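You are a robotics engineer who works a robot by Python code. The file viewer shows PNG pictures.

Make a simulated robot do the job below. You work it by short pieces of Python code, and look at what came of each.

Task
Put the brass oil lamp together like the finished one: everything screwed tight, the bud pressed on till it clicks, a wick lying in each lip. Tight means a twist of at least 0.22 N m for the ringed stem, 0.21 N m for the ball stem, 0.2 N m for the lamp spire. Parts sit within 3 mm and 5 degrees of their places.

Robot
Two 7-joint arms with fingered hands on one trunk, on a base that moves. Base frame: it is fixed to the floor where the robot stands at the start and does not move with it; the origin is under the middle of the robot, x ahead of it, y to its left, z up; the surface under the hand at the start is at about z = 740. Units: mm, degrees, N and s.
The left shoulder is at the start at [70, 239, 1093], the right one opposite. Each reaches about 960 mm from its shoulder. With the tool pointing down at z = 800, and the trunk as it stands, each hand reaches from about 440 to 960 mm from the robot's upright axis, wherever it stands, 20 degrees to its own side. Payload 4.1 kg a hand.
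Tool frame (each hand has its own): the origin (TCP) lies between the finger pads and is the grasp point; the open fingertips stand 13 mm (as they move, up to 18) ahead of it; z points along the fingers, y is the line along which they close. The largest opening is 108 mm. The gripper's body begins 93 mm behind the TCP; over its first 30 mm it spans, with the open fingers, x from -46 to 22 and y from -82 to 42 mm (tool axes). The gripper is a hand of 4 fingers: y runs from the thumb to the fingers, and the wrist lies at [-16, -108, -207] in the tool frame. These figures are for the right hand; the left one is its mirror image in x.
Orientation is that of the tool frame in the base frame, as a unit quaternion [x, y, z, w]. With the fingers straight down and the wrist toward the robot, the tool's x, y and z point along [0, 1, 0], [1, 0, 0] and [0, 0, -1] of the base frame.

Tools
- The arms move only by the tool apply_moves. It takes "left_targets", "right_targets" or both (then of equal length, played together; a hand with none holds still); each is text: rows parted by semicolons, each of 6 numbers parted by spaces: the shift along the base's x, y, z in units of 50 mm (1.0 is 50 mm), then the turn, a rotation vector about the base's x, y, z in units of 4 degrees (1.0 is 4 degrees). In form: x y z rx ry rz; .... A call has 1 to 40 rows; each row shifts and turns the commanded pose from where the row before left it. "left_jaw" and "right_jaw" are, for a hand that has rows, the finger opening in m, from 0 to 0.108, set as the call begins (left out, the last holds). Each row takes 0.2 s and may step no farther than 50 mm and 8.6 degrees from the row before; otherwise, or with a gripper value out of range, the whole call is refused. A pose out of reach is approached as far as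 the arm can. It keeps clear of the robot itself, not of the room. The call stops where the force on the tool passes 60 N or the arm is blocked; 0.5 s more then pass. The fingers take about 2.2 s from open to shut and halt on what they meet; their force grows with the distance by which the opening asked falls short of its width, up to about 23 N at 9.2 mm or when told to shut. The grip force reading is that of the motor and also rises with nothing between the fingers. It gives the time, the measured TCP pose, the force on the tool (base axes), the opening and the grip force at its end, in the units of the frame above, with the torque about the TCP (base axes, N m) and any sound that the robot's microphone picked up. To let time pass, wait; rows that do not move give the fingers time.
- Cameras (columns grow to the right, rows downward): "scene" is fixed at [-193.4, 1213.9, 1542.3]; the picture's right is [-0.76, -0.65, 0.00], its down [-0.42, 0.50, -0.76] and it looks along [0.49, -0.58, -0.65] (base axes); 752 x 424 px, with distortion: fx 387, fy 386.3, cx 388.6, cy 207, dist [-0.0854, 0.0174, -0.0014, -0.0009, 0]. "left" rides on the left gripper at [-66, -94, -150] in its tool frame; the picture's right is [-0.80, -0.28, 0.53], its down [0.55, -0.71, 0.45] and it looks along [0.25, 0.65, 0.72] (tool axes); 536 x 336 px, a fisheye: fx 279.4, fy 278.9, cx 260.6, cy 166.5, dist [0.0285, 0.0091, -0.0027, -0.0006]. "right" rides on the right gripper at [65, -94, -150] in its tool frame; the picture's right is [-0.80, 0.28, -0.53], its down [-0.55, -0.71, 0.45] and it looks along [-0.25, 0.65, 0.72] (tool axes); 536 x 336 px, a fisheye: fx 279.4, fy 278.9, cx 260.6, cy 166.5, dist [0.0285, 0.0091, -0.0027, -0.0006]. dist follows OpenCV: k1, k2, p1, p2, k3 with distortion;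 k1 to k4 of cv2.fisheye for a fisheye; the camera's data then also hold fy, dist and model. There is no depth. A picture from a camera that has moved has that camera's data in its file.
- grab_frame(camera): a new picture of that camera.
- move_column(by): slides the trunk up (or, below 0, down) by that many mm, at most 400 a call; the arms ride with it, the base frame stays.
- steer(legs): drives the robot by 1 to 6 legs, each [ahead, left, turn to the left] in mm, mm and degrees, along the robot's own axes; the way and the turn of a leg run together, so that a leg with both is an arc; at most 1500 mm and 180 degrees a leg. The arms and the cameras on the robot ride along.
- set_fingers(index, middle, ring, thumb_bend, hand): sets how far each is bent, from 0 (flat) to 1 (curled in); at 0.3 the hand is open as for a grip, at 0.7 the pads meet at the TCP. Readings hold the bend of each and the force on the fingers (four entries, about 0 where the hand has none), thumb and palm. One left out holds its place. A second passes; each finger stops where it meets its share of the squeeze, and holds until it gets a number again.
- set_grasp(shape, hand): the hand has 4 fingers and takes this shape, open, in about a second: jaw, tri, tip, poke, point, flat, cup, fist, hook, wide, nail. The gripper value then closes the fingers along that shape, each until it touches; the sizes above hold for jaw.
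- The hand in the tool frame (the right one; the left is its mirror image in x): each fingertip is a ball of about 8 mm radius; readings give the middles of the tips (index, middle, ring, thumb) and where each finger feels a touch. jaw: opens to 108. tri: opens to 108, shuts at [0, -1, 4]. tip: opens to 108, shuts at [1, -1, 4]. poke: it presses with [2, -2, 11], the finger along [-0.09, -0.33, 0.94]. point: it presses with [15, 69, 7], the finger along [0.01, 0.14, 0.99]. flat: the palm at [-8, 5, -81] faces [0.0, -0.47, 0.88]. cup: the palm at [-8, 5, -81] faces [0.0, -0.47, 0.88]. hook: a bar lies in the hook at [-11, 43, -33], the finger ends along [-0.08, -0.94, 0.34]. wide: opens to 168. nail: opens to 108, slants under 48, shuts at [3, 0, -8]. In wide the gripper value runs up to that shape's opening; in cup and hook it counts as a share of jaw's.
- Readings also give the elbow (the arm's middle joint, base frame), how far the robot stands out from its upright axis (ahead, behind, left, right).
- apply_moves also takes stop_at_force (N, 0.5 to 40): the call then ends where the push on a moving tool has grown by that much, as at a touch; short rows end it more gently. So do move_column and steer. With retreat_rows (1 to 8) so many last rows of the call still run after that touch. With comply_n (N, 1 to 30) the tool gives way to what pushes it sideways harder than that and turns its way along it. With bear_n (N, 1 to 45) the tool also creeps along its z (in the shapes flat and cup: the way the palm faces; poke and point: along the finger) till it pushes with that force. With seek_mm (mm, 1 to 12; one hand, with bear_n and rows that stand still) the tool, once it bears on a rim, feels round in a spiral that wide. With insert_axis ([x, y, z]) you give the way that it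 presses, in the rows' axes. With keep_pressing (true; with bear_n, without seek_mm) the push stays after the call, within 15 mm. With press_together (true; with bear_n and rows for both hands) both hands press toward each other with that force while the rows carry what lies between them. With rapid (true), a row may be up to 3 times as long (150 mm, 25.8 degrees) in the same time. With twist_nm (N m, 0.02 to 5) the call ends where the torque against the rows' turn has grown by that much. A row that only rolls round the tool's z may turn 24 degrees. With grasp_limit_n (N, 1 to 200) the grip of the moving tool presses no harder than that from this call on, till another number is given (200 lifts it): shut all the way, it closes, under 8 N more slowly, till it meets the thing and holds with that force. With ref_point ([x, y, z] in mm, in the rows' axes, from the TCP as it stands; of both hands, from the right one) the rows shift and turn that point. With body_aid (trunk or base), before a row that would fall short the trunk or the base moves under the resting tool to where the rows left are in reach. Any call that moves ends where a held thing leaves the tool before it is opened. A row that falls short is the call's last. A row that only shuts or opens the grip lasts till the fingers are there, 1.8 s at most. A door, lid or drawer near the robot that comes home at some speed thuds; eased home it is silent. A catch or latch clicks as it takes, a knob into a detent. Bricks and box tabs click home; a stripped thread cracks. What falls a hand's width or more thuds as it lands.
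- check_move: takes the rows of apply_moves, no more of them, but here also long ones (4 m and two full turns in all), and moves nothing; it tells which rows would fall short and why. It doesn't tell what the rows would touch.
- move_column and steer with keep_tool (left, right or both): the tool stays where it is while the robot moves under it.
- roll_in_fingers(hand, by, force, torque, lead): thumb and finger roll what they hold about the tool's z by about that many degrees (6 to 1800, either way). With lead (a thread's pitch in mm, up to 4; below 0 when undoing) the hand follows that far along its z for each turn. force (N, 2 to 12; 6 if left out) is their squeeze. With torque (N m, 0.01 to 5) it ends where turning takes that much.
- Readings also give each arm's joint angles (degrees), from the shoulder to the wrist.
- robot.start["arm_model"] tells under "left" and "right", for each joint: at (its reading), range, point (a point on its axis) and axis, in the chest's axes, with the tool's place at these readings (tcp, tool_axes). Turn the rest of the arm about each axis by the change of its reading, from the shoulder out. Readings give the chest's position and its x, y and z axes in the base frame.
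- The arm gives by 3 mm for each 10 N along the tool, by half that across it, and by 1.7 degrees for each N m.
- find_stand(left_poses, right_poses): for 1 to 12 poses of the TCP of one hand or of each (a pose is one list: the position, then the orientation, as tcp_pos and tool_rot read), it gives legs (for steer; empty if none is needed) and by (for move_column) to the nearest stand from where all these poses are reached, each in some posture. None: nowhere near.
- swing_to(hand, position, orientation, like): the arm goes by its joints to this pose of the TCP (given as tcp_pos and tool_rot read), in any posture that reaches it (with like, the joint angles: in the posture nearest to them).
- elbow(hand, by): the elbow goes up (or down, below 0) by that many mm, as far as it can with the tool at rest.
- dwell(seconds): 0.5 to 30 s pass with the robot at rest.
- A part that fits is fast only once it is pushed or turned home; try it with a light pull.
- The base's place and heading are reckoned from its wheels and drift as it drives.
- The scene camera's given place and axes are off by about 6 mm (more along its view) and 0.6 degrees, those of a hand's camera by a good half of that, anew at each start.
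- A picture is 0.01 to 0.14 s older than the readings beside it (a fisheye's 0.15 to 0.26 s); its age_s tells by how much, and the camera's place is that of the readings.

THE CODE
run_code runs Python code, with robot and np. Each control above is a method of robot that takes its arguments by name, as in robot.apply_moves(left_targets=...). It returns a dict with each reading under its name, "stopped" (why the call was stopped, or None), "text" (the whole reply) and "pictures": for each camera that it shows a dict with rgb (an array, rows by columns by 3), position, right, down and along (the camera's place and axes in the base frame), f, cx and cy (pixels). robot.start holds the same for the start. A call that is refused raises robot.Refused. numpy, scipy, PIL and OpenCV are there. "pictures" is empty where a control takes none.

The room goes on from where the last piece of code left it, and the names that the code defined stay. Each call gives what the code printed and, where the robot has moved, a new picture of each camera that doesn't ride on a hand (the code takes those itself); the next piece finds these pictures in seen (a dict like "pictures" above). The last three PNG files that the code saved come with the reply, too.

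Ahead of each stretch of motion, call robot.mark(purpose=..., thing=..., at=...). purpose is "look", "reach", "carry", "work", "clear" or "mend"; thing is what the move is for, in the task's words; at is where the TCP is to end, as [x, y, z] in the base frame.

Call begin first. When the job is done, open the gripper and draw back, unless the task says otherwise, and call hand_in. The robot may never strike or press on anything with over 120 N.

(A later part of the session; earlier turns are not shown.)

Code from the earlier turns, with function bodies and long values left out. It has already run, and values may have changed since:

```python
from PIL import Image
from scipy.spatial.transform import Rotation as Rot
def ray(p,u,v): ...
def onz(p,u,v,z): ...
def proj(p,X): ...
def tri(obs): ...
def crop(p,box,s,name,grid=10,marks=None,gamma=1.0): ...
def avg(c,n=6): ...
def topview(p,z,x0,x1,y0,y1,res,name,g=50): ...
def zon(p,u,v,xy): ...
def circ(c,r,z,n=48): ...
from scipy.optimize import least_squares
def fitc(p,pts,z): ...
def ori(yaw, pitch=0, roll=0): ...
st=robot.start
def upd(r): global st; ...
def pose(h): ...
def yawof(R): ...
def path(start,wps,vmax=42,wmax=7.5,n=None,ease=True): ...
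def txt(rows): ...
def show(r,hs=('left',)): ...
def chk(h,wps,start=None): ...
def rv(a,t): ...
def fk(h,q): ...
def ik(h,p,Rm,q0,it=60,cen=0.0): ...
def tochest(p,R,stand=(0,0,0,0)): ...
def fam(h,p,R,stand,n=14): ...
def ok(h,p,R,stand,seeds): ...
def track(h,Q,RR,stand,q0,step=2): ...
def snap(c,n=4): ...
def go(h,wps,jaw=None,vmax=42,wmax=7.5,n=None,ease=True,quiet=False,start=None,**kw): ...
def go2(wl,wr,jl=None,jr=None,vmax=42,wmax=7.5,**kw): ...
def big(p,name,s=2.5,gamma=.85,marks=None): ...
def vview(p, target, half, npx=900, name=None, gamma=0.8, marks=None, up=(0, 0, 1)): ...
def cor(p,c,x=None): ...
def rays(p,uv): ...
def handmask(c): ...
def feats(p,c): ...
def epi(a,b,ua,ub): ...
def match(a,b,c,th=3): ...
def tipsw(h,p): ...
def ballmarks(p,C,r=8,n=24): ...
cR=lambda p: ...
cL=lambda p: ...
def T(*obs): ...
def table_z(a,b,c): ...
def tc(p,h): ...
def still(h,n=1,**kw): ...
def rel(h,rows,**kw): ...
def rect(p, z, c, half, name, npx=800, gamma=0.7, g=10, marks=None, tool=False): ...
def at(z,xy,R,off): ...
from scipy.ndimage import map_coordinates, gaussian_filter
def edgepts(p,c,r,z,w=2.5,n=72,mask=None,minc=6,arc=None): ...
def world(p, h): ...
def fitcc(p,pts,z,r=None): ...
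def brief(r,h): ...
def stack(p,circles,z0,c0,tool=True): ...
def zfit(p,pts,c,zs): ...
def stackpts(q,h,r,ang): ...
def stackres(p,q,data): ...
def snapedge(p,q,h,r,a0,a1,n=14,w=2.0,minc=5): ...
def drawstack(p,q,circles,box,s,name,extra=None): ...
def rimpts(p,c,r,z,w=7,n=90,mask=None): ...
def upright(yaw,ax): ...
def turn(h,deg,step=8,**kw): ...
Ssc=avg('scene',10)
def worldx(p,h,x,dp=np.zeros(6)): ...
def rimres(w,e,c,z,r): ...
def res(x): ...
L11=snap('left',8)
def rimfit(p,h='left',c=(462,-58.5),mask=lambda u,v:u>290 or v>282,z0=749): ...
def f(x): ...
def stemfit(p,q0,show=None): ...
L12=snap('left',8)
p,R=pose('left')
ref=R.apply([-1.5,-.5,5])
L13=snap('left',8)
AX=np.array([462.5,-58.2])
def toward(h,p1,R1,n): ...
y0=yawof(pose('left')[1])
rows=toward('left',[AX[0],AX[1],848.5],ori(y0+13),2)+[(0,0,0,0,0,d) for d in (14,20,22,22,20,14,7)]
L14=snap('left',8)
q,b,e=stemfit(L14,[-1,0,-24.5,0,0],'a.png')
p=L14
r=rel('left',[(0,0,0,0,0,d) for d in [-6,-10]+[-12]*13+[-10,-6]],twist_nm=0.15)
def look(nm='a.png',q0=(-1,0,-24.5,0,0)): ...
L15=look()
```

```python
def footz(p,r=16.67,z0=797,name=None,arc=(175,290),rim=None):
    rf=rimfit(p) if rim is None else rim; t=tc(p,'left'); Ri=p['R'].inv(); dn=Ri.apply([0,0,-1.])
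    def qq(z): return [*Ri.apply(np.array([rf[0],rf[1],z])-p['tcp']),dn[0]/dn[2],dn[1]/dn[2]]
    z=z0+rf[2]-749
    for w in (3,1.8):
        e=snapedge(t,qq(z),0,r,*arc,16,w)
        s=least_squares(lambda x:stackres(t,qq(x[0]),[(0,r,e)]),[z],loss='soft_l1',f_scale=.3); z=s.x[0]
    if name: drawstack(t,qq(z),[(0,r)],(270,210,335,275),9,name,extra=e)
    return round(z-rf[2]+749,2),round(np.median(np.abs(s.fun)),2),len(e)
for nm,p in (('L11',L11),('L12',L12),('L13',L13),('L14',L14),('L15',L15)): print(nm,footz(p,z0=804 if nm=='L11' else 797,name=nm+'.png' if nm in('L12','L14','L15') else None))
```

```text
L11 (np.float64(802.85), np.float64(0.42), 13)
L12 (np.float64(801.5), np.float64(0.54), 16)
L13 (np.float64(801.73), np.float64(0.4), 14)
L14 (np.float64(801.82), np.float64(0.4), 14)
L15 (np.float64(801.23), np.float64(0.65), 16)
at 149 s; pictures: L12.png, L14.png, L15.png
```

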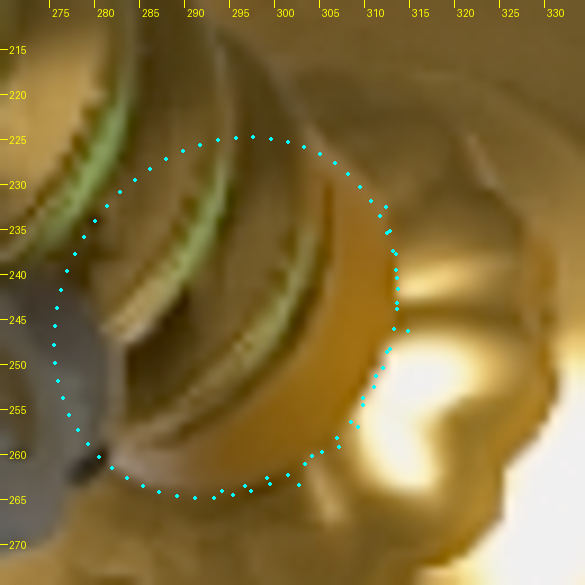

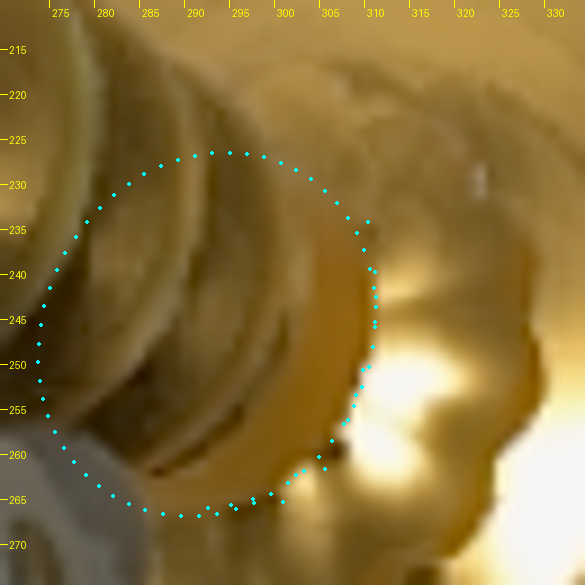

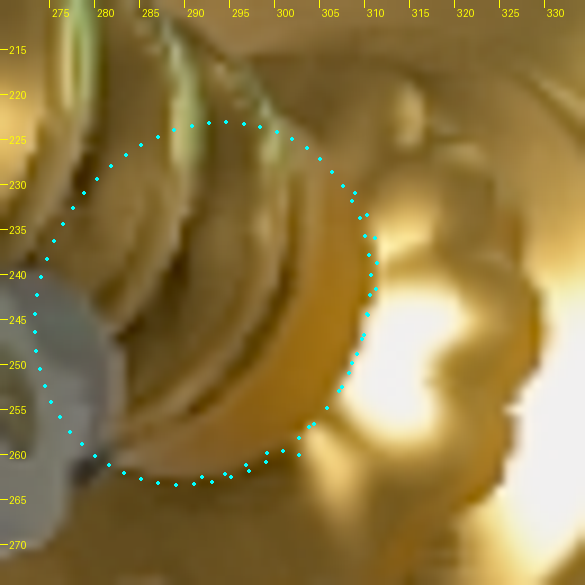

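```python
def axis_at(yaw,base=None):
    b=AX0 if base is None else base
    return np.array([b[0]+2.8*np.clip((-yaw-20)/125,0,1),b[1]])
AX0=np.array([461.4,-58.7])
def spose(yaw,z,ax,a0):
    R=upright(yaw,ax); return at(z,axis_at(yaw),R,np.array(a0,float)),R
def rows_through(h,poses):
    p,R=pose(h); rows=[]
    for q,Q in poses:
        rows.append(np.r_[q-p,np.degrees((Q*R.inv()).as_rotvec())]); p,R=q,Q
    return rows
def prof(y0,y1,step):
    n=int(np.ceil(abs(y1-y0)/step))+2; v=np.ones(n); v[[0,-1]]=.4; v[[1,-2]]=.8 if n>4 else v[[1,-2]]
    return y0+(y1-y0)*np.cumsum(v)/v.sum()
def swingback(h,y1,z,ax,a0,gap,step=19):
    r=still(h,1,**{h+'_jaw':gap})
    p,R=pose(h); y0=yawof(R); ys=prof(y0,y1,step); P0,R0_=spose(y0,z,ax,a0); dp=p-P0; dR=(R*R0_.inv()).as_rotvec(); ps=[]
    for i,y in enumerate(ys):
        k=max(0,1-(i+1)/4); P,Rr=spose(y,z,ax,a0); ps.append((P+k*dp,Rot.from_rotvec(k*dR)*Rr))
    r=rel(h,rows_through(h,ps),rapid=True); brief(r,h); return r
def stroke(h,y1,ax,a0,step=8,lead=1.25,**kw):
    p,R=pose(h); y0=yawof(R); ys=prof(y0,y1,step); P0,R0_=spose(y0,0,ax,a0); rows=[]; pp,RR=P0,R0_
    for y in ys:
        P,Rr=spose(y,(y-y0)/360*lead,ax,a0); rows.append(np.r_[P-pp,np.degrees((Rr*RR.inv()).as_rotvec())]); pp,RR=P,Rr
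    r=rel(h,rows,**kw); brief(r,h); print('   q',r[h+'_joint angles'],r[h+'_elbow']); return r
axS=[0.015,-0.05,1]; a0S=[-1.2,0.2,0]
swingback('left',40,847.3,axS,a0S,0.048)
r=still('left',6,left_jaw=0.0); brief(r,'left')
r=stroke('left',-140,axS,a0S,twist_nm=0.14)
L16=snap('left',8); print(footz(L16,z0=800,name='a.png'),rimfit(L16))
```

```text
t 154.1 [460.4, -57.4, 847.6] yaw 40.2 F [-0.3, 0.4, 0.1] mean None T [-0.02, 0.01, -0.02] gap 48.4 grip 0.1 touch None  []
t 156.6 [460.8, -57.8, 847.4] yaw 40.1 F [-1.0, -1.0, 0.1] mean [-0.85, -0.02, 0.14] T [0.1, -0.05, -0.03] gap 22.3 grip 23.1 touch [[-8.1, 17.5, -0.4], [6.7, 14.4, 9.8], None, [0.0, -16.4, -1.7]]  []
t 162.2 [464.9, -60.6, 847.8] yaw -139.8 F [-2.0, -0.8, -1.0] mean None T [-0.07, 0.08, 0.03] gap 23.0 grip 22.6 touch [[-8.2, 18.2, -0.1], [6.8, 13.8, 11.4], None, [0.4, -16.8, -1.4]]  []
   q [97.1, -5.2, -134.4, 42.8, 9.6, 64.3, 62.7] [375.7, 244.7, 1196.5]
(np.float64(799.79), np.float64(0.25), 16) [463.25 -59.24 749.5 ]
at 162 s; pictures: scene, a.png
```

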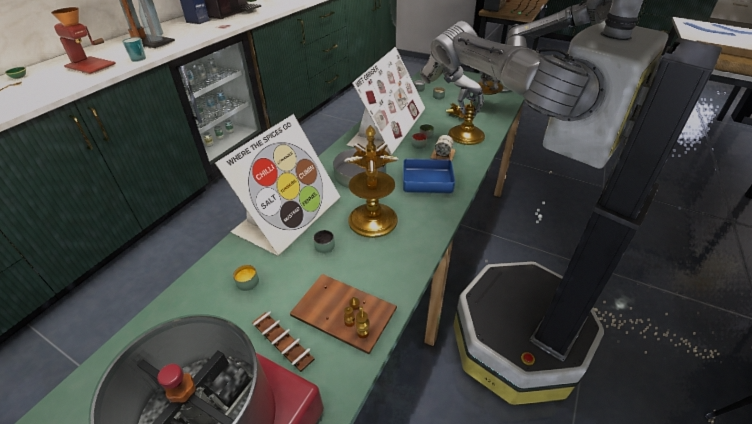

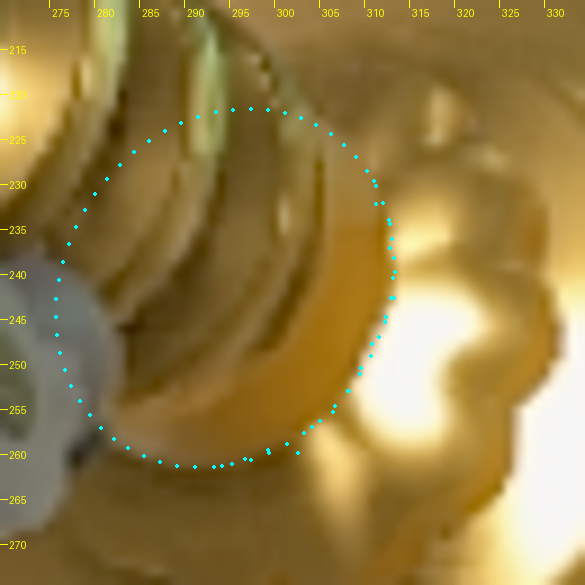

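```python
swingback('left',40,846.7,axS,a0S,0.048)
r=still('left',6,left_jaw=0.0); brief(r,'left')
r=stroke('left',-140,axS,a0S,twist_nm=0.13)
L17=snap('left',8); print(footz(L17,z0=799,name='a.png'),rimfit(L17))
```

```text
t 168.3 [460.8, -57.4, 844.2] yaw 40.0 F [1.1, -0.4, 0.6] mean None T [0.01, 0.01, 0.01] gap 47.9 grip 0.1 touch None  []
t 170.6 [460.9, -58.1, 846.1] yaw 40.0 F [0.3, 1.3, 2.2] mean [-0.15, 0.26, 1.28] T [-0.01, -0.01, 0.01] gap 28.1 grip 5.3 touch [[-7.5, 17.0, 6.1], [6.8, 16.0, 7.6], None, [0.2, -18.4, 7.0]]  []
t 176.1 [464.1, -58.5, 846.8] yaw -139.9 F [0.7, -2.1, 0.7] mean None T [-0.1, 0.01, 0.01] gap 24.6 grip 23.0 touch [[-9.1, 16.7, -0.1], [5.9, 15.2, 10.2], None, [0.0, -15.7, -0.6]]  []
   q [96.5, -4.7, -133.1, 42.9, 8.6, 64.2, 62.5] [373.1, 250.9, 1195.3]
(np.float64(799.33), np.float64(0.3), 16) [462.94 -57.19 749.5 ]
at 176 s; pictures: scene, a.png
```

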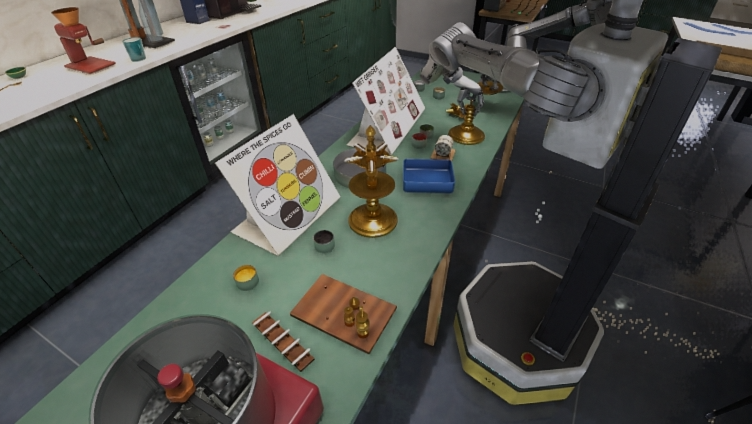

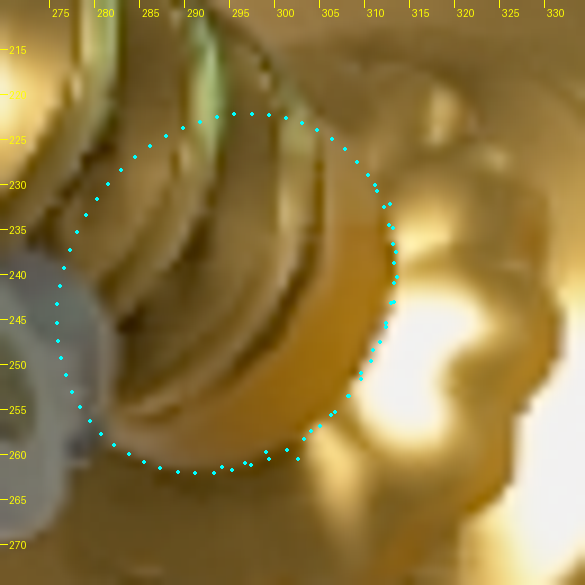

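```python
def reg(a,b,box,x0=(0,0)):
    A=a['rgb'].astype(float);B=b['rgb'].astype(float)
    V,U=np.mgrid[box[1]:box[3],box[0]:box[2]]
    def g(I,du,dv):
        o=np.stack([map_coordinates(gaussian_filter(I[...,k],.7),[V+dv,U+du],order=3) for k in range(3)],-1); return (o-o.mean((0,1)))/o.std()
    ref=g(A,0,0); s=least_squares(lambda x:(g(B,*x)-ref).ravel(),np.array(x0,float)+.01,diff_step=None,x_scale=1,loss='soft_l1',f_scale=.2); return s.x.round(2)
for nm,(a,b),x0 in (('15-16',(L15,L16),(2.5,0)),('16-17',(L16,L17),(0,0))):
    print(nm,'collar',reg(a,b,(322,228,345,275),x0),'rim',reg(a,b,(365,195,400,300),x0),'stem rings',reg(a,b,(286,215,307,246),x0),'stem top',reg(a,b,(245,188,268,228),x0))
Ssc2=avg('scene',10)
ims=[crop(p,(452,100,486,140),14,'t.png',grid=5,gamma=.7) for p in (Ssc,Ssc2)]
W=Image.new('RGB',(ims[0].width*2,ims[0].height)); W.paste(ims[0],(0,0)); W.paste(ims[1],(ims[0].width,0)); W.save('b.png')
```

```text
15-16 collar [1.38 0.23] rim [1.57 0.55] stem rings [ 2.52 -1.53] stem top [ 2.92 -3.35]
16-17 collar [0.32 0.19] rim [0.98 0.2 ] stem rings [-0.16 -0.23] stem top [-1.1  -0.26]
at 176 s; pictures: t.png, b.png
```

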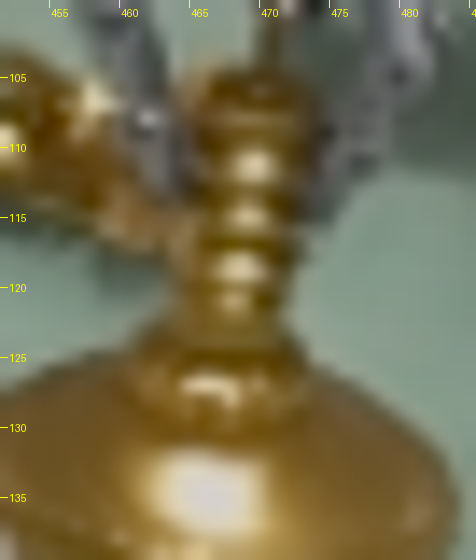

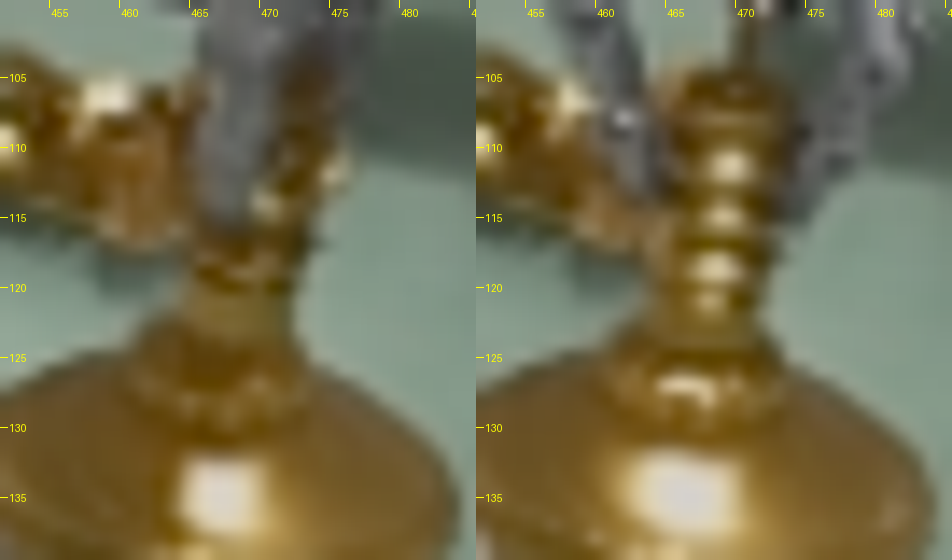

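```python
r=rel('left',[(0,0,1)]*4+[(0,0,0)]*3,stop_at_force=10); brief(r,'left')
L18=snap('left',8)
print('collar',reg(L17,L18,(322,228,345,275),(1,0)),'rim',reg(L17,L18,(365,195,400,300),(1,0)),'stem rings',reg(L17,L18,(286,215,307,246)),'stem top',reg(L17,L18,(245,188,268,228)))
```

```text
t 178.1 [466.1, -60.2, 846.7] yaw -139.8 F [-1.1, -2.8, -2.3] mean [-2.0, -2.58, -8.05] T [-0.13, -0.02, 0.05] gap 24.2 grip 22.8 touch [[-8.9, 17.9, -0.2], [5.3, 16.1, 9.7], None, [-0.7, -16.6, -2.3]] stopped in row 7 (left hand): the force on the tool changed by as much as was asked; the commanded pose now lies on the row's line, as far along as the tool got []
collar [ 0.54 -0.71] rim [ 0.47 -0.68] stem rings [ 0.51 -0.88] stem top [ 0.61 -1.1 ]
at 178 s; pictures: scene
```

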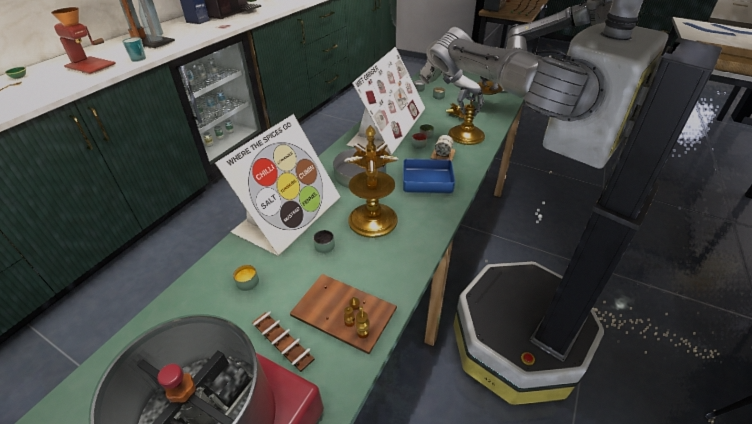

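```python
zS=846.3
for k in range(3):
    swingback('left',40,zS,axS,a0S,0.046)
    r=still('left',5,left_jaw=0.0,grasp_limit_n=13); brief(r,'left')
    r=stroke('left',-140,axS,a0S,twist_nm=0.12)
    zS-=0.6
    Lk=snap('left',8); print(footz(Lk,z0=799,name='a.png'),rimfit(Lk))
    if r['stopped'] or abs(yawof(pose('left')[1])+140)>3: break
```

```text
t 184.2 [462.1, -57.1, 844.7] yaw 40.2 F [0.4, 0.4, 0.3] mean None T [-0.03, 0.01, -0.01] gap 46.2 grip 0.1 touch None  []
t 186.3 [462.4, -57.5, 845.8] yaw 40.2 F [0.4, -0.2, 3.5] mean [0.56, 0.41, 1.64] T [0.02, 0.03, 0.0] gap 24.5 grip 5.2 touch [[-7.9, 15.3, 8.1], [8.0, 14.3, 8.6], None, [0.2, -19.8, 7.4]]  []
t 191.8 [464.8, -60.5, 846.5] yaw -140.4 F [-6.3, -2.4, 3.0] mean None T [-0.02, 0.03, 0.03] gap 22.7 grip 13.2 touch [[-9.8, 17.2, 2.2], [6.4, 13.7, 9.5], None, [0.1, -16.5, 1.4]]  []
   q [95.0, -5.3, -132.3, 40.1, 6.9, 66.0, 63.1] [370.7, 245.6, 1183.0]
(np.float64(799.21), np.float64(0.25), 15) [464.35 -58.65 749.5 ]
t 198.4 [464.1, -54.7, 843.6] yaw 40.2 F [0.6, -0.7, -1.0] mean None T [0.02, 0.01, -0.03] gap 47.0 grip 0.2 touch None  []
t 200.7 [464.6, -55.3, 845.0] yaw 40.2 F [1.4, 1.6, 4.0] mean [0.5, 0.62, 1.5] T [-0.01, 0.03, 0.02] gap 23.2 grip 4.8 touch [[-8.0, 12.2, 9.2], [7.1, 11.4, 9.3], None, [2.1, -23.4, 7.5]]  []
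t 206.2 [464.5, -62.9, 845.8] yaw -139.9 F [-10.8, -8.1, 5.6] mean None T [-0.1, 0.12, 0.09] gap 21.3 grip 13.2 touch [[-10.3, 15.9, 2.6], [5.2, 12.8, 11.3], None, [0.0, -17.2, -1.3]]  []
   q [95.6, -6.2, -135.1, 39.8, 10.5, 66.2, 62.0] [369.0, 242.9, 1186.8]
(np.float64(799.72), np.float64(0.57), 16) [463.5  -58.48 748.75]
t 212.1 [466.1, -51.8, 844.0] yaw 40.0 F [-0.7, -0.1, 0.5] mean None T [-0.02, 0.0, -0.05] gap 46.9 grip 0.1 touch [None, None, None, [1.3, -27.7, 8.2]]  []
t 214.6 [466.8, -50.8, 845.1] yaw 40.0 F [-2.5, 1.0, 3.1] mean [-0.49, 0.07, 1.91] T [0.02, 0.0, 0.0] gap 19.1 grip 5.4 touch [[-9.1, 7.5, 5.6], [6.8, 5.9, 9.2], None, [1.1, -25.7, 2.3]]  []
t 219.1 [471.2, -61.0, 845.8] yaw -93.8 F [2.8, -9.5, -3.7] mean None T [-0.15, 0.05, 0.05] gap 17.0 grip 13.1 touch [[-10.9, 16.2, 2.3], [4.4, 10.3, 10.6], None, [-0.8, -16.8, -4.2]] stopped in row 19 (left hand): the torque grew by the amount asked; the commanded pose is now the measured one []
   q [103.5, 7.6, -127.8, 82.7, 37.6, 11.1, 66.6] [396.0, 304.3, 1268.3]
(np.float64(798.73), np.float64(0.16), 16) [462.94 -57.83 748.75]
at 219 s; pictures: scene, a.png
```

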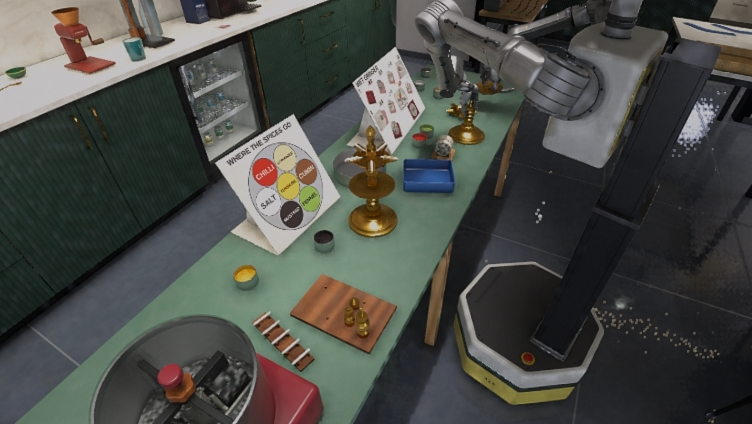

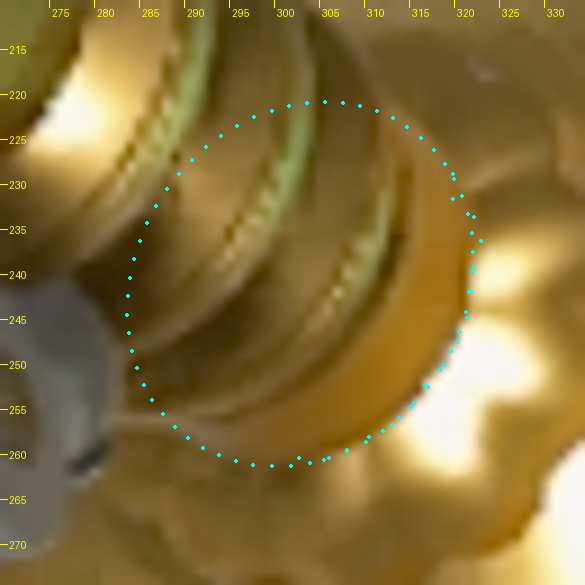

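```python
robot.mark(purpose='work',thing='ringed stem: screw on',at=[461,-58,845])
DR=1.8
def axis_at(yaw,base=None):
    b=AX0 if base is None else base
    return np.array([b[0]+DR*np.clip((-yaw-20)/125,0,1),b[1]])
def swingback(h,y1,z,ax,a0,gap,step=19):
    r=still(h,3,**{h+'_jaw':gap}); print('open',r[h+'_tcp_pos'],r[h+'_contact_force'],r[h+'_finger_gap'],r['clock'])
    p,R=pose(h); y0=yawof(R); ys=prof(y0,y1,step); P0,R0_=spose(y0,z,ax,a0); dp=p-P0; dR=(R*R0_.inv()).as_rotvec(); ps=[]
    for i,y in enumerate(ys):
        k=max(0,1-(i+1)/3); P,Rr=spose(y,z,ax,a0); ps.append((P+k*dp,Rot.from_rotvec(k*dR)*Rr))
    r=rel(h,rows_through(h,ps),rapid=True); brief(r,h); return r
def grip(h,y1,z,ax,a0,lim,n=6):
    P,Rr=spose(y1,z,ax,a0); p,R=pose(h); d=P-p; d[2]*=.5
    if np.linalg.norm(d)<1.0: d=d*0
    r=rel(h,[d/2]*2+[(0,0,0)]*(n-2),**{h+'_jaw':0.0},grasp_limit_n=lim); brief(r,h); return r
zS=845.5
swingback('left',40,zS,axS,a0S,0.052)
grip('left',40,zS,axS,a0S,14)
r=stroke('left',-140,axS,a0S,twist_nm=0.13)
L19=snap('left',8); print(footz(L19,z0=799,name='a.png'),rimfit(L19))
```

```text
open [470.5, -61.5, 846.3] [0.7, -0.3, 1.2] 52.0 222.7
t 225.9 [460.6, -56.5, 845.3] yaw 39.8 F [0.2, 0.2, 0.5] mean None T [0.01, -0.04, -0.01] gap 51.9 grip 0.0 touch None  []
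t 228.6 [460.9, -57.0, 845.1] yaw 39.8 F [0.3, 4.6, 1.9] mean [0.35, 3.72, 2.13] T [0.07, -0.04, 0.03] gap 22.9 grip 14.1 touch [[-9.2, 15.5, 2.9], [6.3, 13.2, 10.4], None, [0.3, -17.8, -0.4]]  []
t 234.1 [464.0, -61.0, 844.5] yaw -140.2 F [0.4, -6.2, -0.2] mean None T [-0.15, -0.01, 0.08] gap 21.5 grip 14.4 touch [[-9.1, 16.6, 0.9], [6.6, 14.3, 11.5], None, [0.6, -18.1, -2.0]]  []
   q [96.0, -5.2, -133.8, 42.5, 8.7, 63.6, 61.9] [374.4, 249.2, 1196.8]
(np.float64(797.98), np.float64(0.3), 16) [463.94 -58.44 748.25]
at 234 s; pictures: scene, a.png
```

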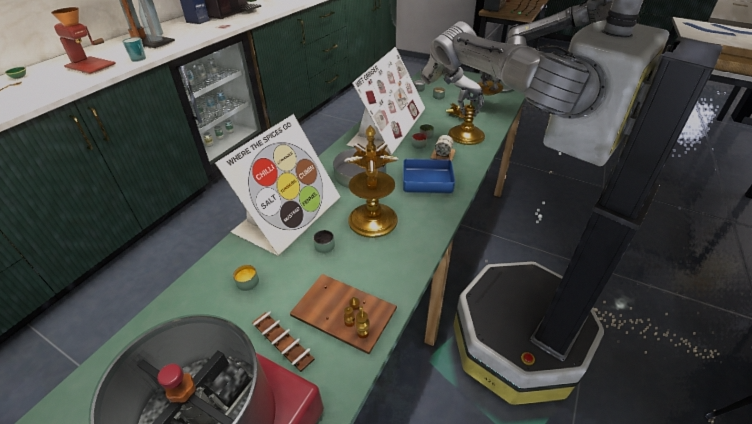

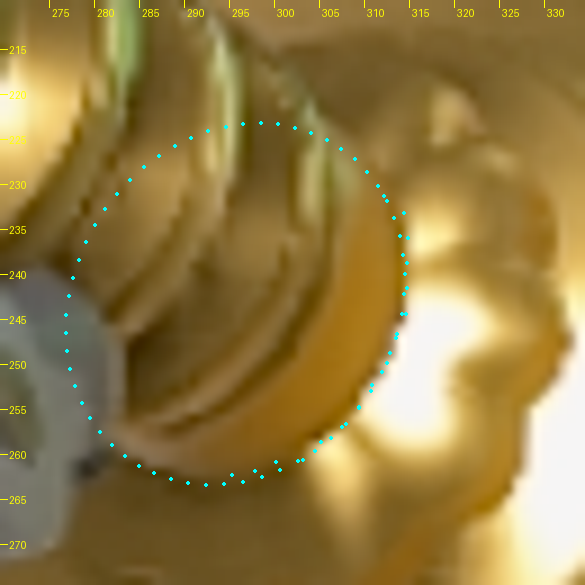

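```python
a0S=[-1.9,-0.4,0]; zS=844.6
swingback('left',40,zS,axS,a0S,0.048)
grip('left',40,zS,axS,a0S,14)
r=stroke('left',-140,axS,a0S,twist_nm=0.12)
L20=snap('left',8); print(footz(L20,z0=798,name='a.png'),rimfit(L20))
```

```text
open [462.7, -59.9, 846.2] [-0.1, 0.7, 0.8] 48.1 237.1
t 240.0 [460.6, -55.1, 842.0] yaw 40.1 F [0.1, 0.8, 0.5] mean None T [-0.03, -0.01, 0.0] gap 48.1 grip 0.1 touch None  []
t 241.7 [460.1, -54.1, 845.8] yaw 40.2 F [0.1, 1.5, 0.3] mean [0.67, 0.7, 0.66] T [0.01, -0.01, 0.0] gap 21.7 grip 7.2 touch [[-8.8, 16.3, 1.3], [4.4, 13.2, 12.5], None, [0.1, -19.4, 0.4]]  []
t 247.2 [464.4, -61.3, 844.0] yaw -140.3 F [-0.4, -7.9, 0.4] mean None T [-0.09, 0.01, 0.03] gap 20.6 grip 13.8 touch [[-8.8, 17.1, 0.2], [6.1, 12.8, 10.8], None, [0.1, -17.8, -2.4]]  []
   q [95.5, -5.7, -133.7, 41.1, 8.2, 64.8, 62.3] [373.3, 243.5, 1191.9]
(np.float64(797.37), np.float64(0.4), 16) [464.13 -58.15 748.5 ]
at 247 s; pictures: scene, a.png
```

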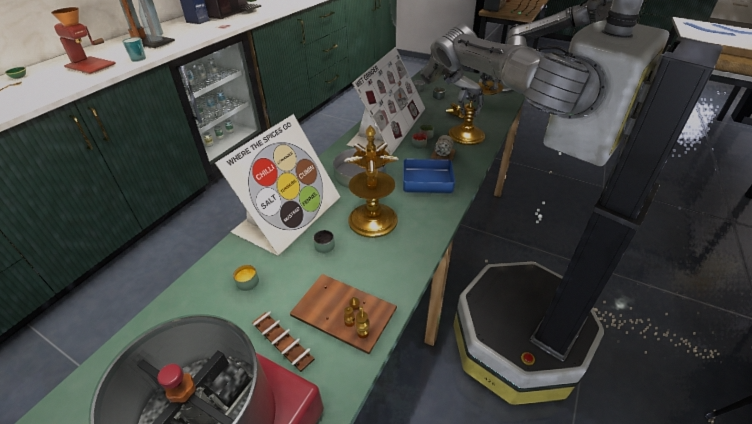

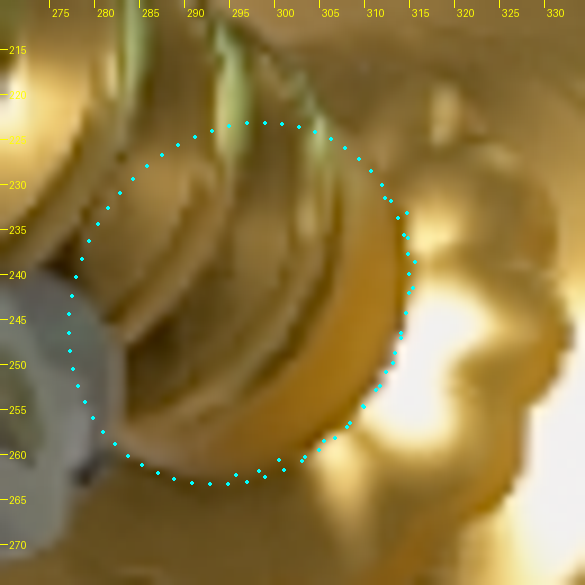

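```python
DR=2.4
def stroke(h,y1,step=8,lead=1.25,p0=None,ys=None,**kw):
    p,R=pose(h); p=p if p0 is None else (p+p0)/2; y0=yawof(R); ys=prof(y0,y1,step) if ys is None else ys
    e=np.r_[p[:2]-axis_at(y0),0]; rows=[]; pp=np.r_[axis_at(y0),0]+e; yy=y0
    for y in ys:
        P=np.r_[axis_at(y),(y-y0)/360*lead]+Rot.from_euler('z',y-y0,degrees=True).apply(e); rows.append(np.r_[P-pp,0,0,y-yy]); pp,yy=P,y
    r=rel(h,rows,**kw); brief(r,h); print('   q',r[h+'_joint angles'],r[h+'_elbow'],'axis torque %.3f'%tz(r,h)); return r
def tz(r,h):
    p=np.array(r[h+'_tcp_pos']); F=np.array(r[h+'_contact_force']); d=(p[:2]-axis_at(yawof(Rot.from_quat(r[h+'_tool_rot']))))/1000
    return r[h+'_torque'][2]+d[0]*F[1]-d[1]*F[0]
a0S=[-1.2,0.0,0]; zS=844.2
swingback('left',40,zS,axS,a0S,0.048)
grip('left',40,zS,axS,a0S,14)
r=stroke('left',-140,twist_nm=0.12)
L21=snap('left',8); print(footz(L21,z0=797,name='a.png'),rimfit(L21))
```

```text
open [464.4, -60.8, 844.5] [-0.4, -0.7, 0.4] 48.3 249.7
t 253.4 [461.5, -56.8, 845.5] yaw 40.5 F [-0.4, 0.0, -0.3] mean None T [0.02, 0.04, 0.03] gap 48.3 grip 0.1 touch None  []
t 255.9 [462.2, -57.8, 843.4] yaw 40.5 F [-1.3, 2.7, -0.2] mean [-0.54, 2.37, 0.27] T [0.04, 0.05, 0.0] gap 21.8 grip 13.5 touch [[-7.9, 16.9, -0.5], [5.8, 13.9, 10.4], None, [0.2, -18.1, 0.5]]  []
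t 260.2 [463.1, -59.0, 843.5] yaw -76.4 F [1.8, -0.4, -0.3] mean None T [0.0, -0.08, 0.04] gap 21.9 grip 14.1 touch [[-7.7, 16.2, -0.5], [6.2, 14.2, 10.8], None, [0.3, -17.9, -0.8]] stopped in row 17 (left hand): the torque grew by the amount asked; the commanded pose is now the measured one []
   q [96.3, 12.0, -116.9, 91.4, 35.9, -13.4, 72.5] [406.2, 343.7, 1238.6] axis torque 0.040
(np.float64(796.69), np.float64(0.57), 16) [462.18 -57.57 748.5 ]
at 260 s; pictures: scene, a.png
```

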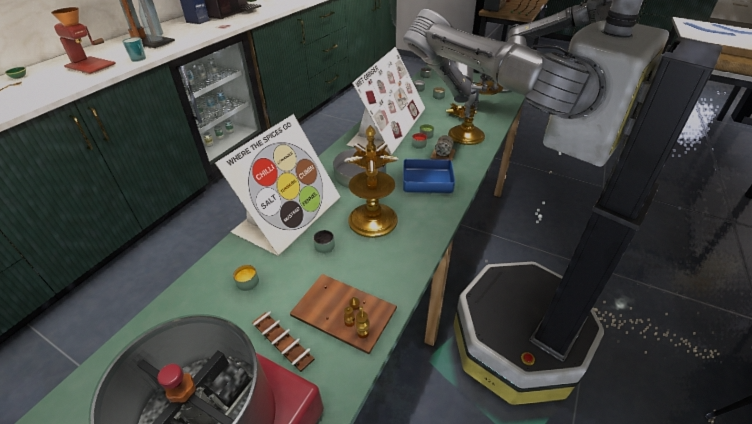

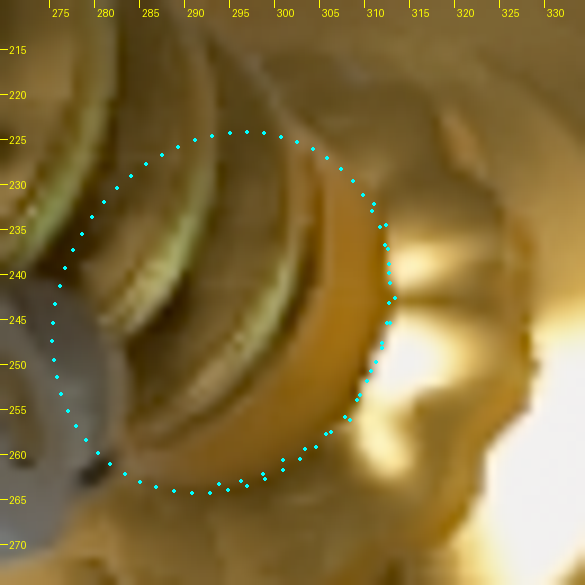

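```python
r=still('left',3,left_jaw=0.0,grasp_limit_n=200); brief(r,'left')
y=yawof(pose('left')[1])
r=stroke('left',None,ys=y-2.0*np.arange(1,7),twist_nm=0.27)
```

```text
t 262.1 [463.2, -58.8, 843.4] yaw -76.4 F [-0.8, 0.3, -0.1] mean [0.24, 0.46, -0.06] T [-0.04, -0.05, 0.02] gap 21.5 grip 22.6 touch [[-9.3, 16.1, -0.2], [6.3, 13.8, 11.3], None, [-0.2, -18.4, -0.7]]  []
t 263.5 [463.3, -58.7, 843.3] yaw -81.1 F [-1.6, 0.8, 0.0] mean None T [-0.02, -0.12, 0.21] gap 21.2 grip 22.6 touch [[-7.7, 16.4, -0.1], [6.6, 14.2, 11.3], None, [0.3, -17.7, -0.8]] stopped in row 4 (left hand): the torque grew by the amount asked; the commanded pose is now the measured one []
   q [97.4, 11.5, -118.8, 89.9, 36.6, -8.1, 69.4] [404.6, 337.7, 1244.1] axis torque 0.211
at 263 s; pictures: scene
```

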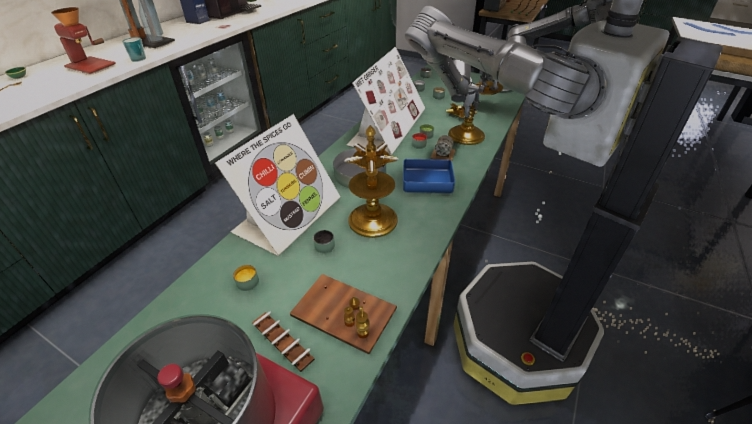

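```python
def tighten(h,goal=0.30,maxdeg=8,stepd=1.0):
    tot=0; hist=[]
    while tot<maxdeg:
        r=rel(h,[(0,0,0,0,0,-stepd),(0,0,0,0,0,0)]); tot+=stepd; t=tz(r,h); hist.append(t)
        print(tot,'yaw %.1f'%yawof(pose(h)[1]),'Tz %.3f'%t,r[h+'_contact_force'],r[h+'_torque'],r['stopped'],[l for l in r['text'].split('\n') if 'sound' in l or 'heard' in l or 'reach' in l])
        if t>=goal and len(hist)>1 and hist[-2]>=goal-.06: break
        if t>=goal+.05: break
    return hist
tighten('left',0.31)
L22=snap('left',8); print('collar',reg(L21,L22,(322,228,345,275))); crop(L22,(200,170,355,290),7,'a.png',grid=5,gamma=.8)
```

```text
1.0 yaw -82.2 Tz 0.240 [-1.3, -0.5, -0.4] [-0.06, -0.1, 0.24] None []
2.0 yaw -83.0 Tz 0.330 [-5.0, 0.0, -0.1] [-0.09, -0.13, 0.33] None []
3.0 yaw -83.9 Tz 0.380 [-1.9, -0.2, -0.8] [-0.11, -0.09, 0.38] None []
collar [ 1.14 -0.76]
at 266 s; pictures: scene, a.png
```

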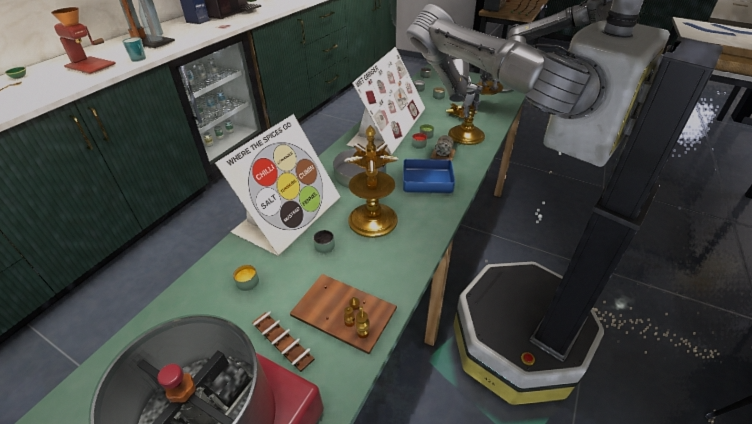

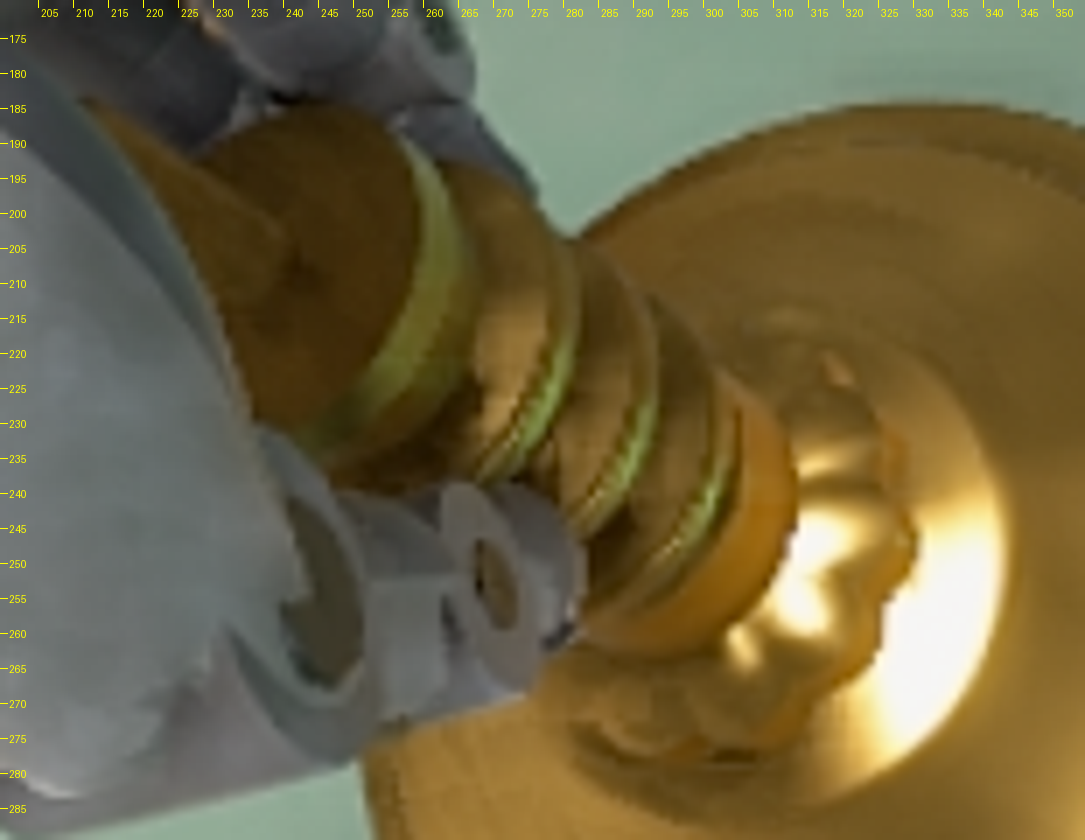

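```python
robot.mark(purpose='clear',thing='ringed stem',at=[464,-55,930])
r=still('left',3,left_jaw=0.054); brief(r,'left')
go('left',[([463,-58,880],ori(-70)),([464,-54,925],ori(-50))],vmax=30,quiet=True); brief(st,'left'); print(st['left_joint angles'])
L23=snap('left',8); crop(L23,(230,170,400,320),6,'a.png',grid=5,gamma=.8); print(rimfit(L23,mask=lambda u,v:u>310))
WL=[([482,20,1030],ori(-25)),([495,150,1140],ori(-12)),([480,380,1170],ori(-16)),([390,640,1165],ori(-10)),([240,830,1010],ori(0)),([150,890,885],ori(0))]
WR=[([530,-300,900],ori(-30)),([470,-152,925],ori(-45))]
chk('left',WL); chk('right',WR+[([462,-58,915],ori(-45)),([462,-58,872],ori(-45))])
print(st['right_finger_gap'],st['right_grasp_force'],st['right_contact_force'])
R31=snap('right',4); big(R31,'b.png')
```

```text
t 269.2 [462.7, -59.5, 841.6] yaw -84.6 F [-0.5, 0.3, 0.9] mean [-0.33, -0.11, -0.03] T [-0.01, 0.01, 0.01] gap 53.8 grip 0.0 touch None  []
t 271.1 [464.9, -54.5, 926.3] yaw -50.0 F [-0.4, 1.3, 0.0] mean None T [0.03, 0.0, -0.03] gap 53.8 grip 0.1 touch None  []
[106.2, 14.6, -111.4, 103.2, 44.1, -36.7, 93.7]
[462.37 -57.78 748.5 ]
every row is in reach
left fingertips at the last pose, as now bent (base frame): [[185.0, 881.0, 881.0], [185.0, 901.0, 880.0], [143.0, 918.0, 945.0], [115.0, 894.0, 883.0]]
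right hand would fall short: row 3, 4 (row 3: the arm would meet the other arm; short by 81.0 mm and 0.0 degrees; the last pose is in reach with the trunk moved by 100.0 mm; with body_aid the robot looks for a place from which the rows are in reach)
right fingertips at the last pose, as now bent (base frame): [[474.0, -65.0, 880.0], [453.0, -60.0, 935.0], [438.0, -72.0, 943.0], [447.0, -42.0, 881.0]]
19.4 16.2 [-0.4, -0.6, -3.6]
at 271 s; pictures: scene, a.png, b.png
```

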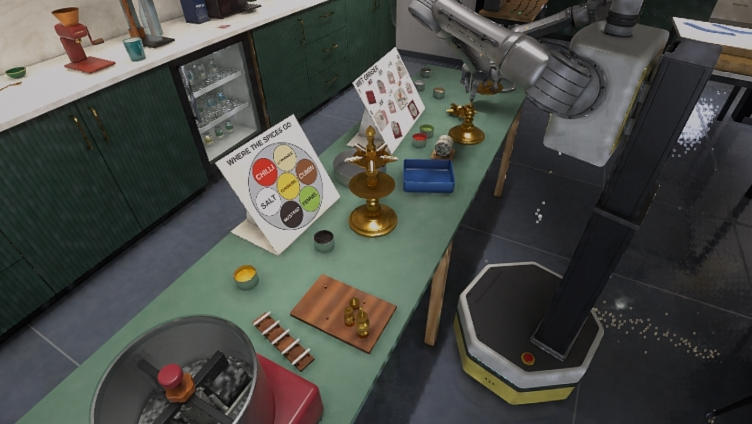

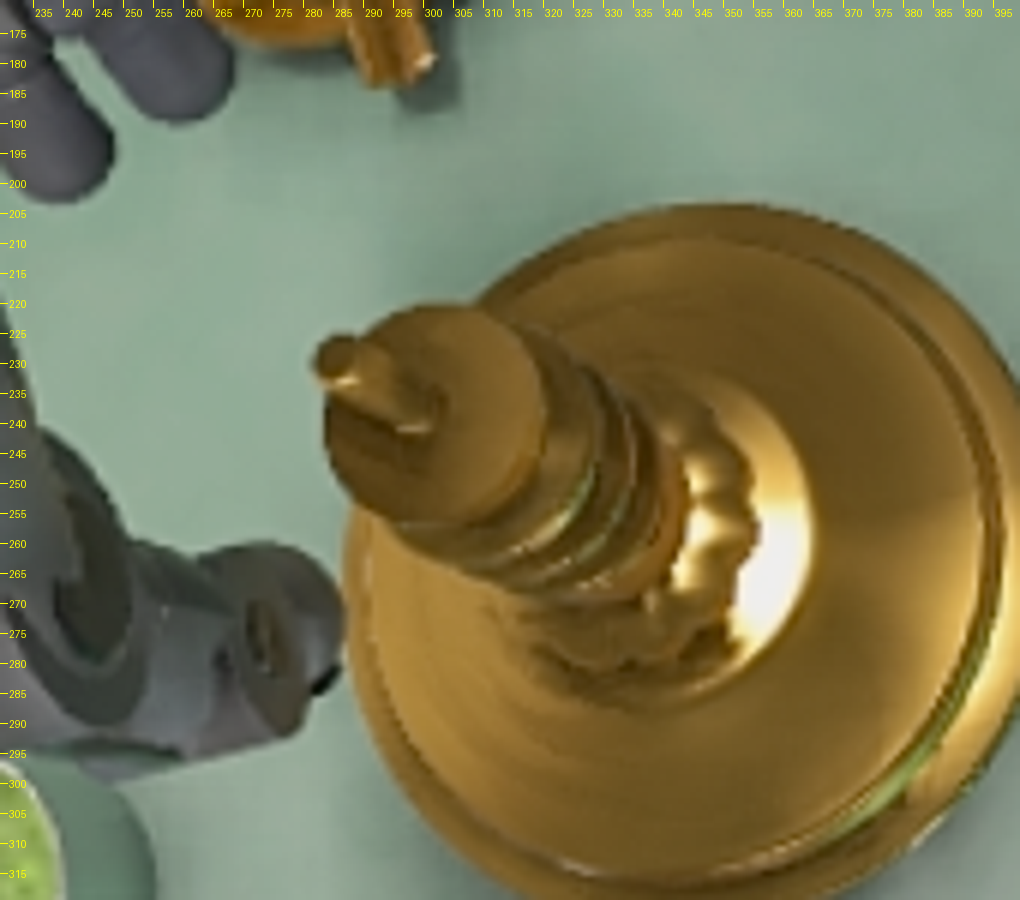

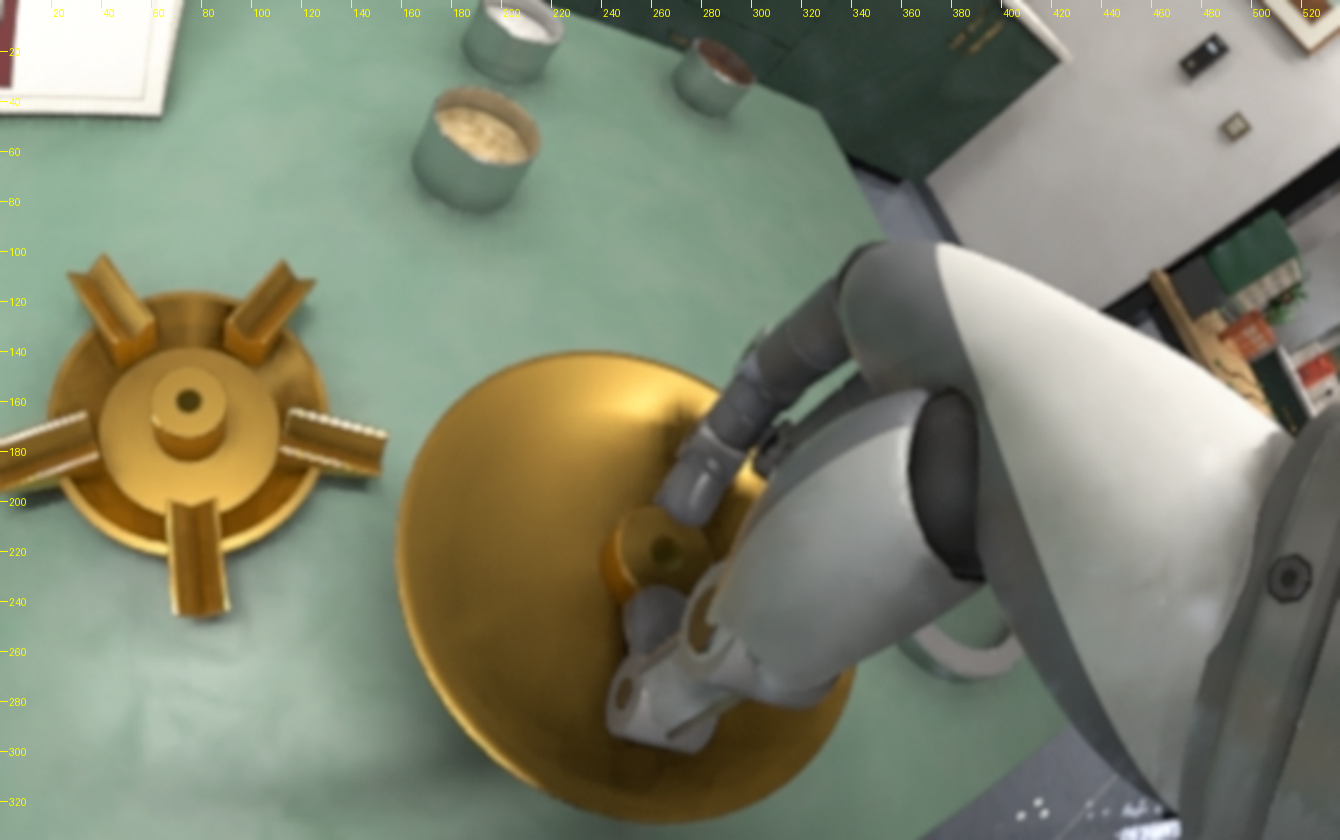

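```python
w23=world(L23,'left'); print('stud top',zon(w23,285.8,229.3,(462.4,-57.8)).round(1),'stem top',zon(w23,300.8,238.3,(462.4,-57.8)).round(1))
robot.mark(purpose='carry',thing='drip plate onto the ringed stem (left hand goes for the ball stem)',at=[470,-152,925])
go2(WL,WR,vmax=45)
R32=snap('right',8); big(R32,'a.png'); L24=snap('left',8); big(L24,'b.png')
```

```text
stud top [462.  -59.1 897.5] stem top [462.1 -58.8 870.1]
t 279.2 stopped None
left [152.6, 890.9, 886.4] yaw -0.2 z [-0.003 -0.003 -1.   ] F [0.2, 0.0, 0.1] T [0.03, -0.03, -0.01] gap 53.8 grip 0.0
   q [88.5, 140.5, -130.8, 109.2, 129.1, -23.6, -48.8] elbow [-161.8, 739.1, 1313.2] ff [0.1, 0.2, 0.0, 0.0, 0.0, 0.0]
right [468.0, -151.0, 925.0] yaw -44.8 z [-0.004 -0.002 -1.   ] F [0.3, 0.5, -3.3] T [-0.01, 0.0, -0.01] gap 19.4 grip 15.7
   q [67.1, 74.7, -72.7, 120.7, -128.6, 90.3, -71.7] elbow [239.2, -371.9, 1235.4] ff [13.4, 0.0, 0.0, 0.1, 13.3, 0.0]
   | left joints allow a turn about the tool's z of: [90.0, -10.0]
   | right joints allow a turn about the tool's z of: [270.0, -70.0]
at 279 s; pictures: scene, a.png, b.png
```

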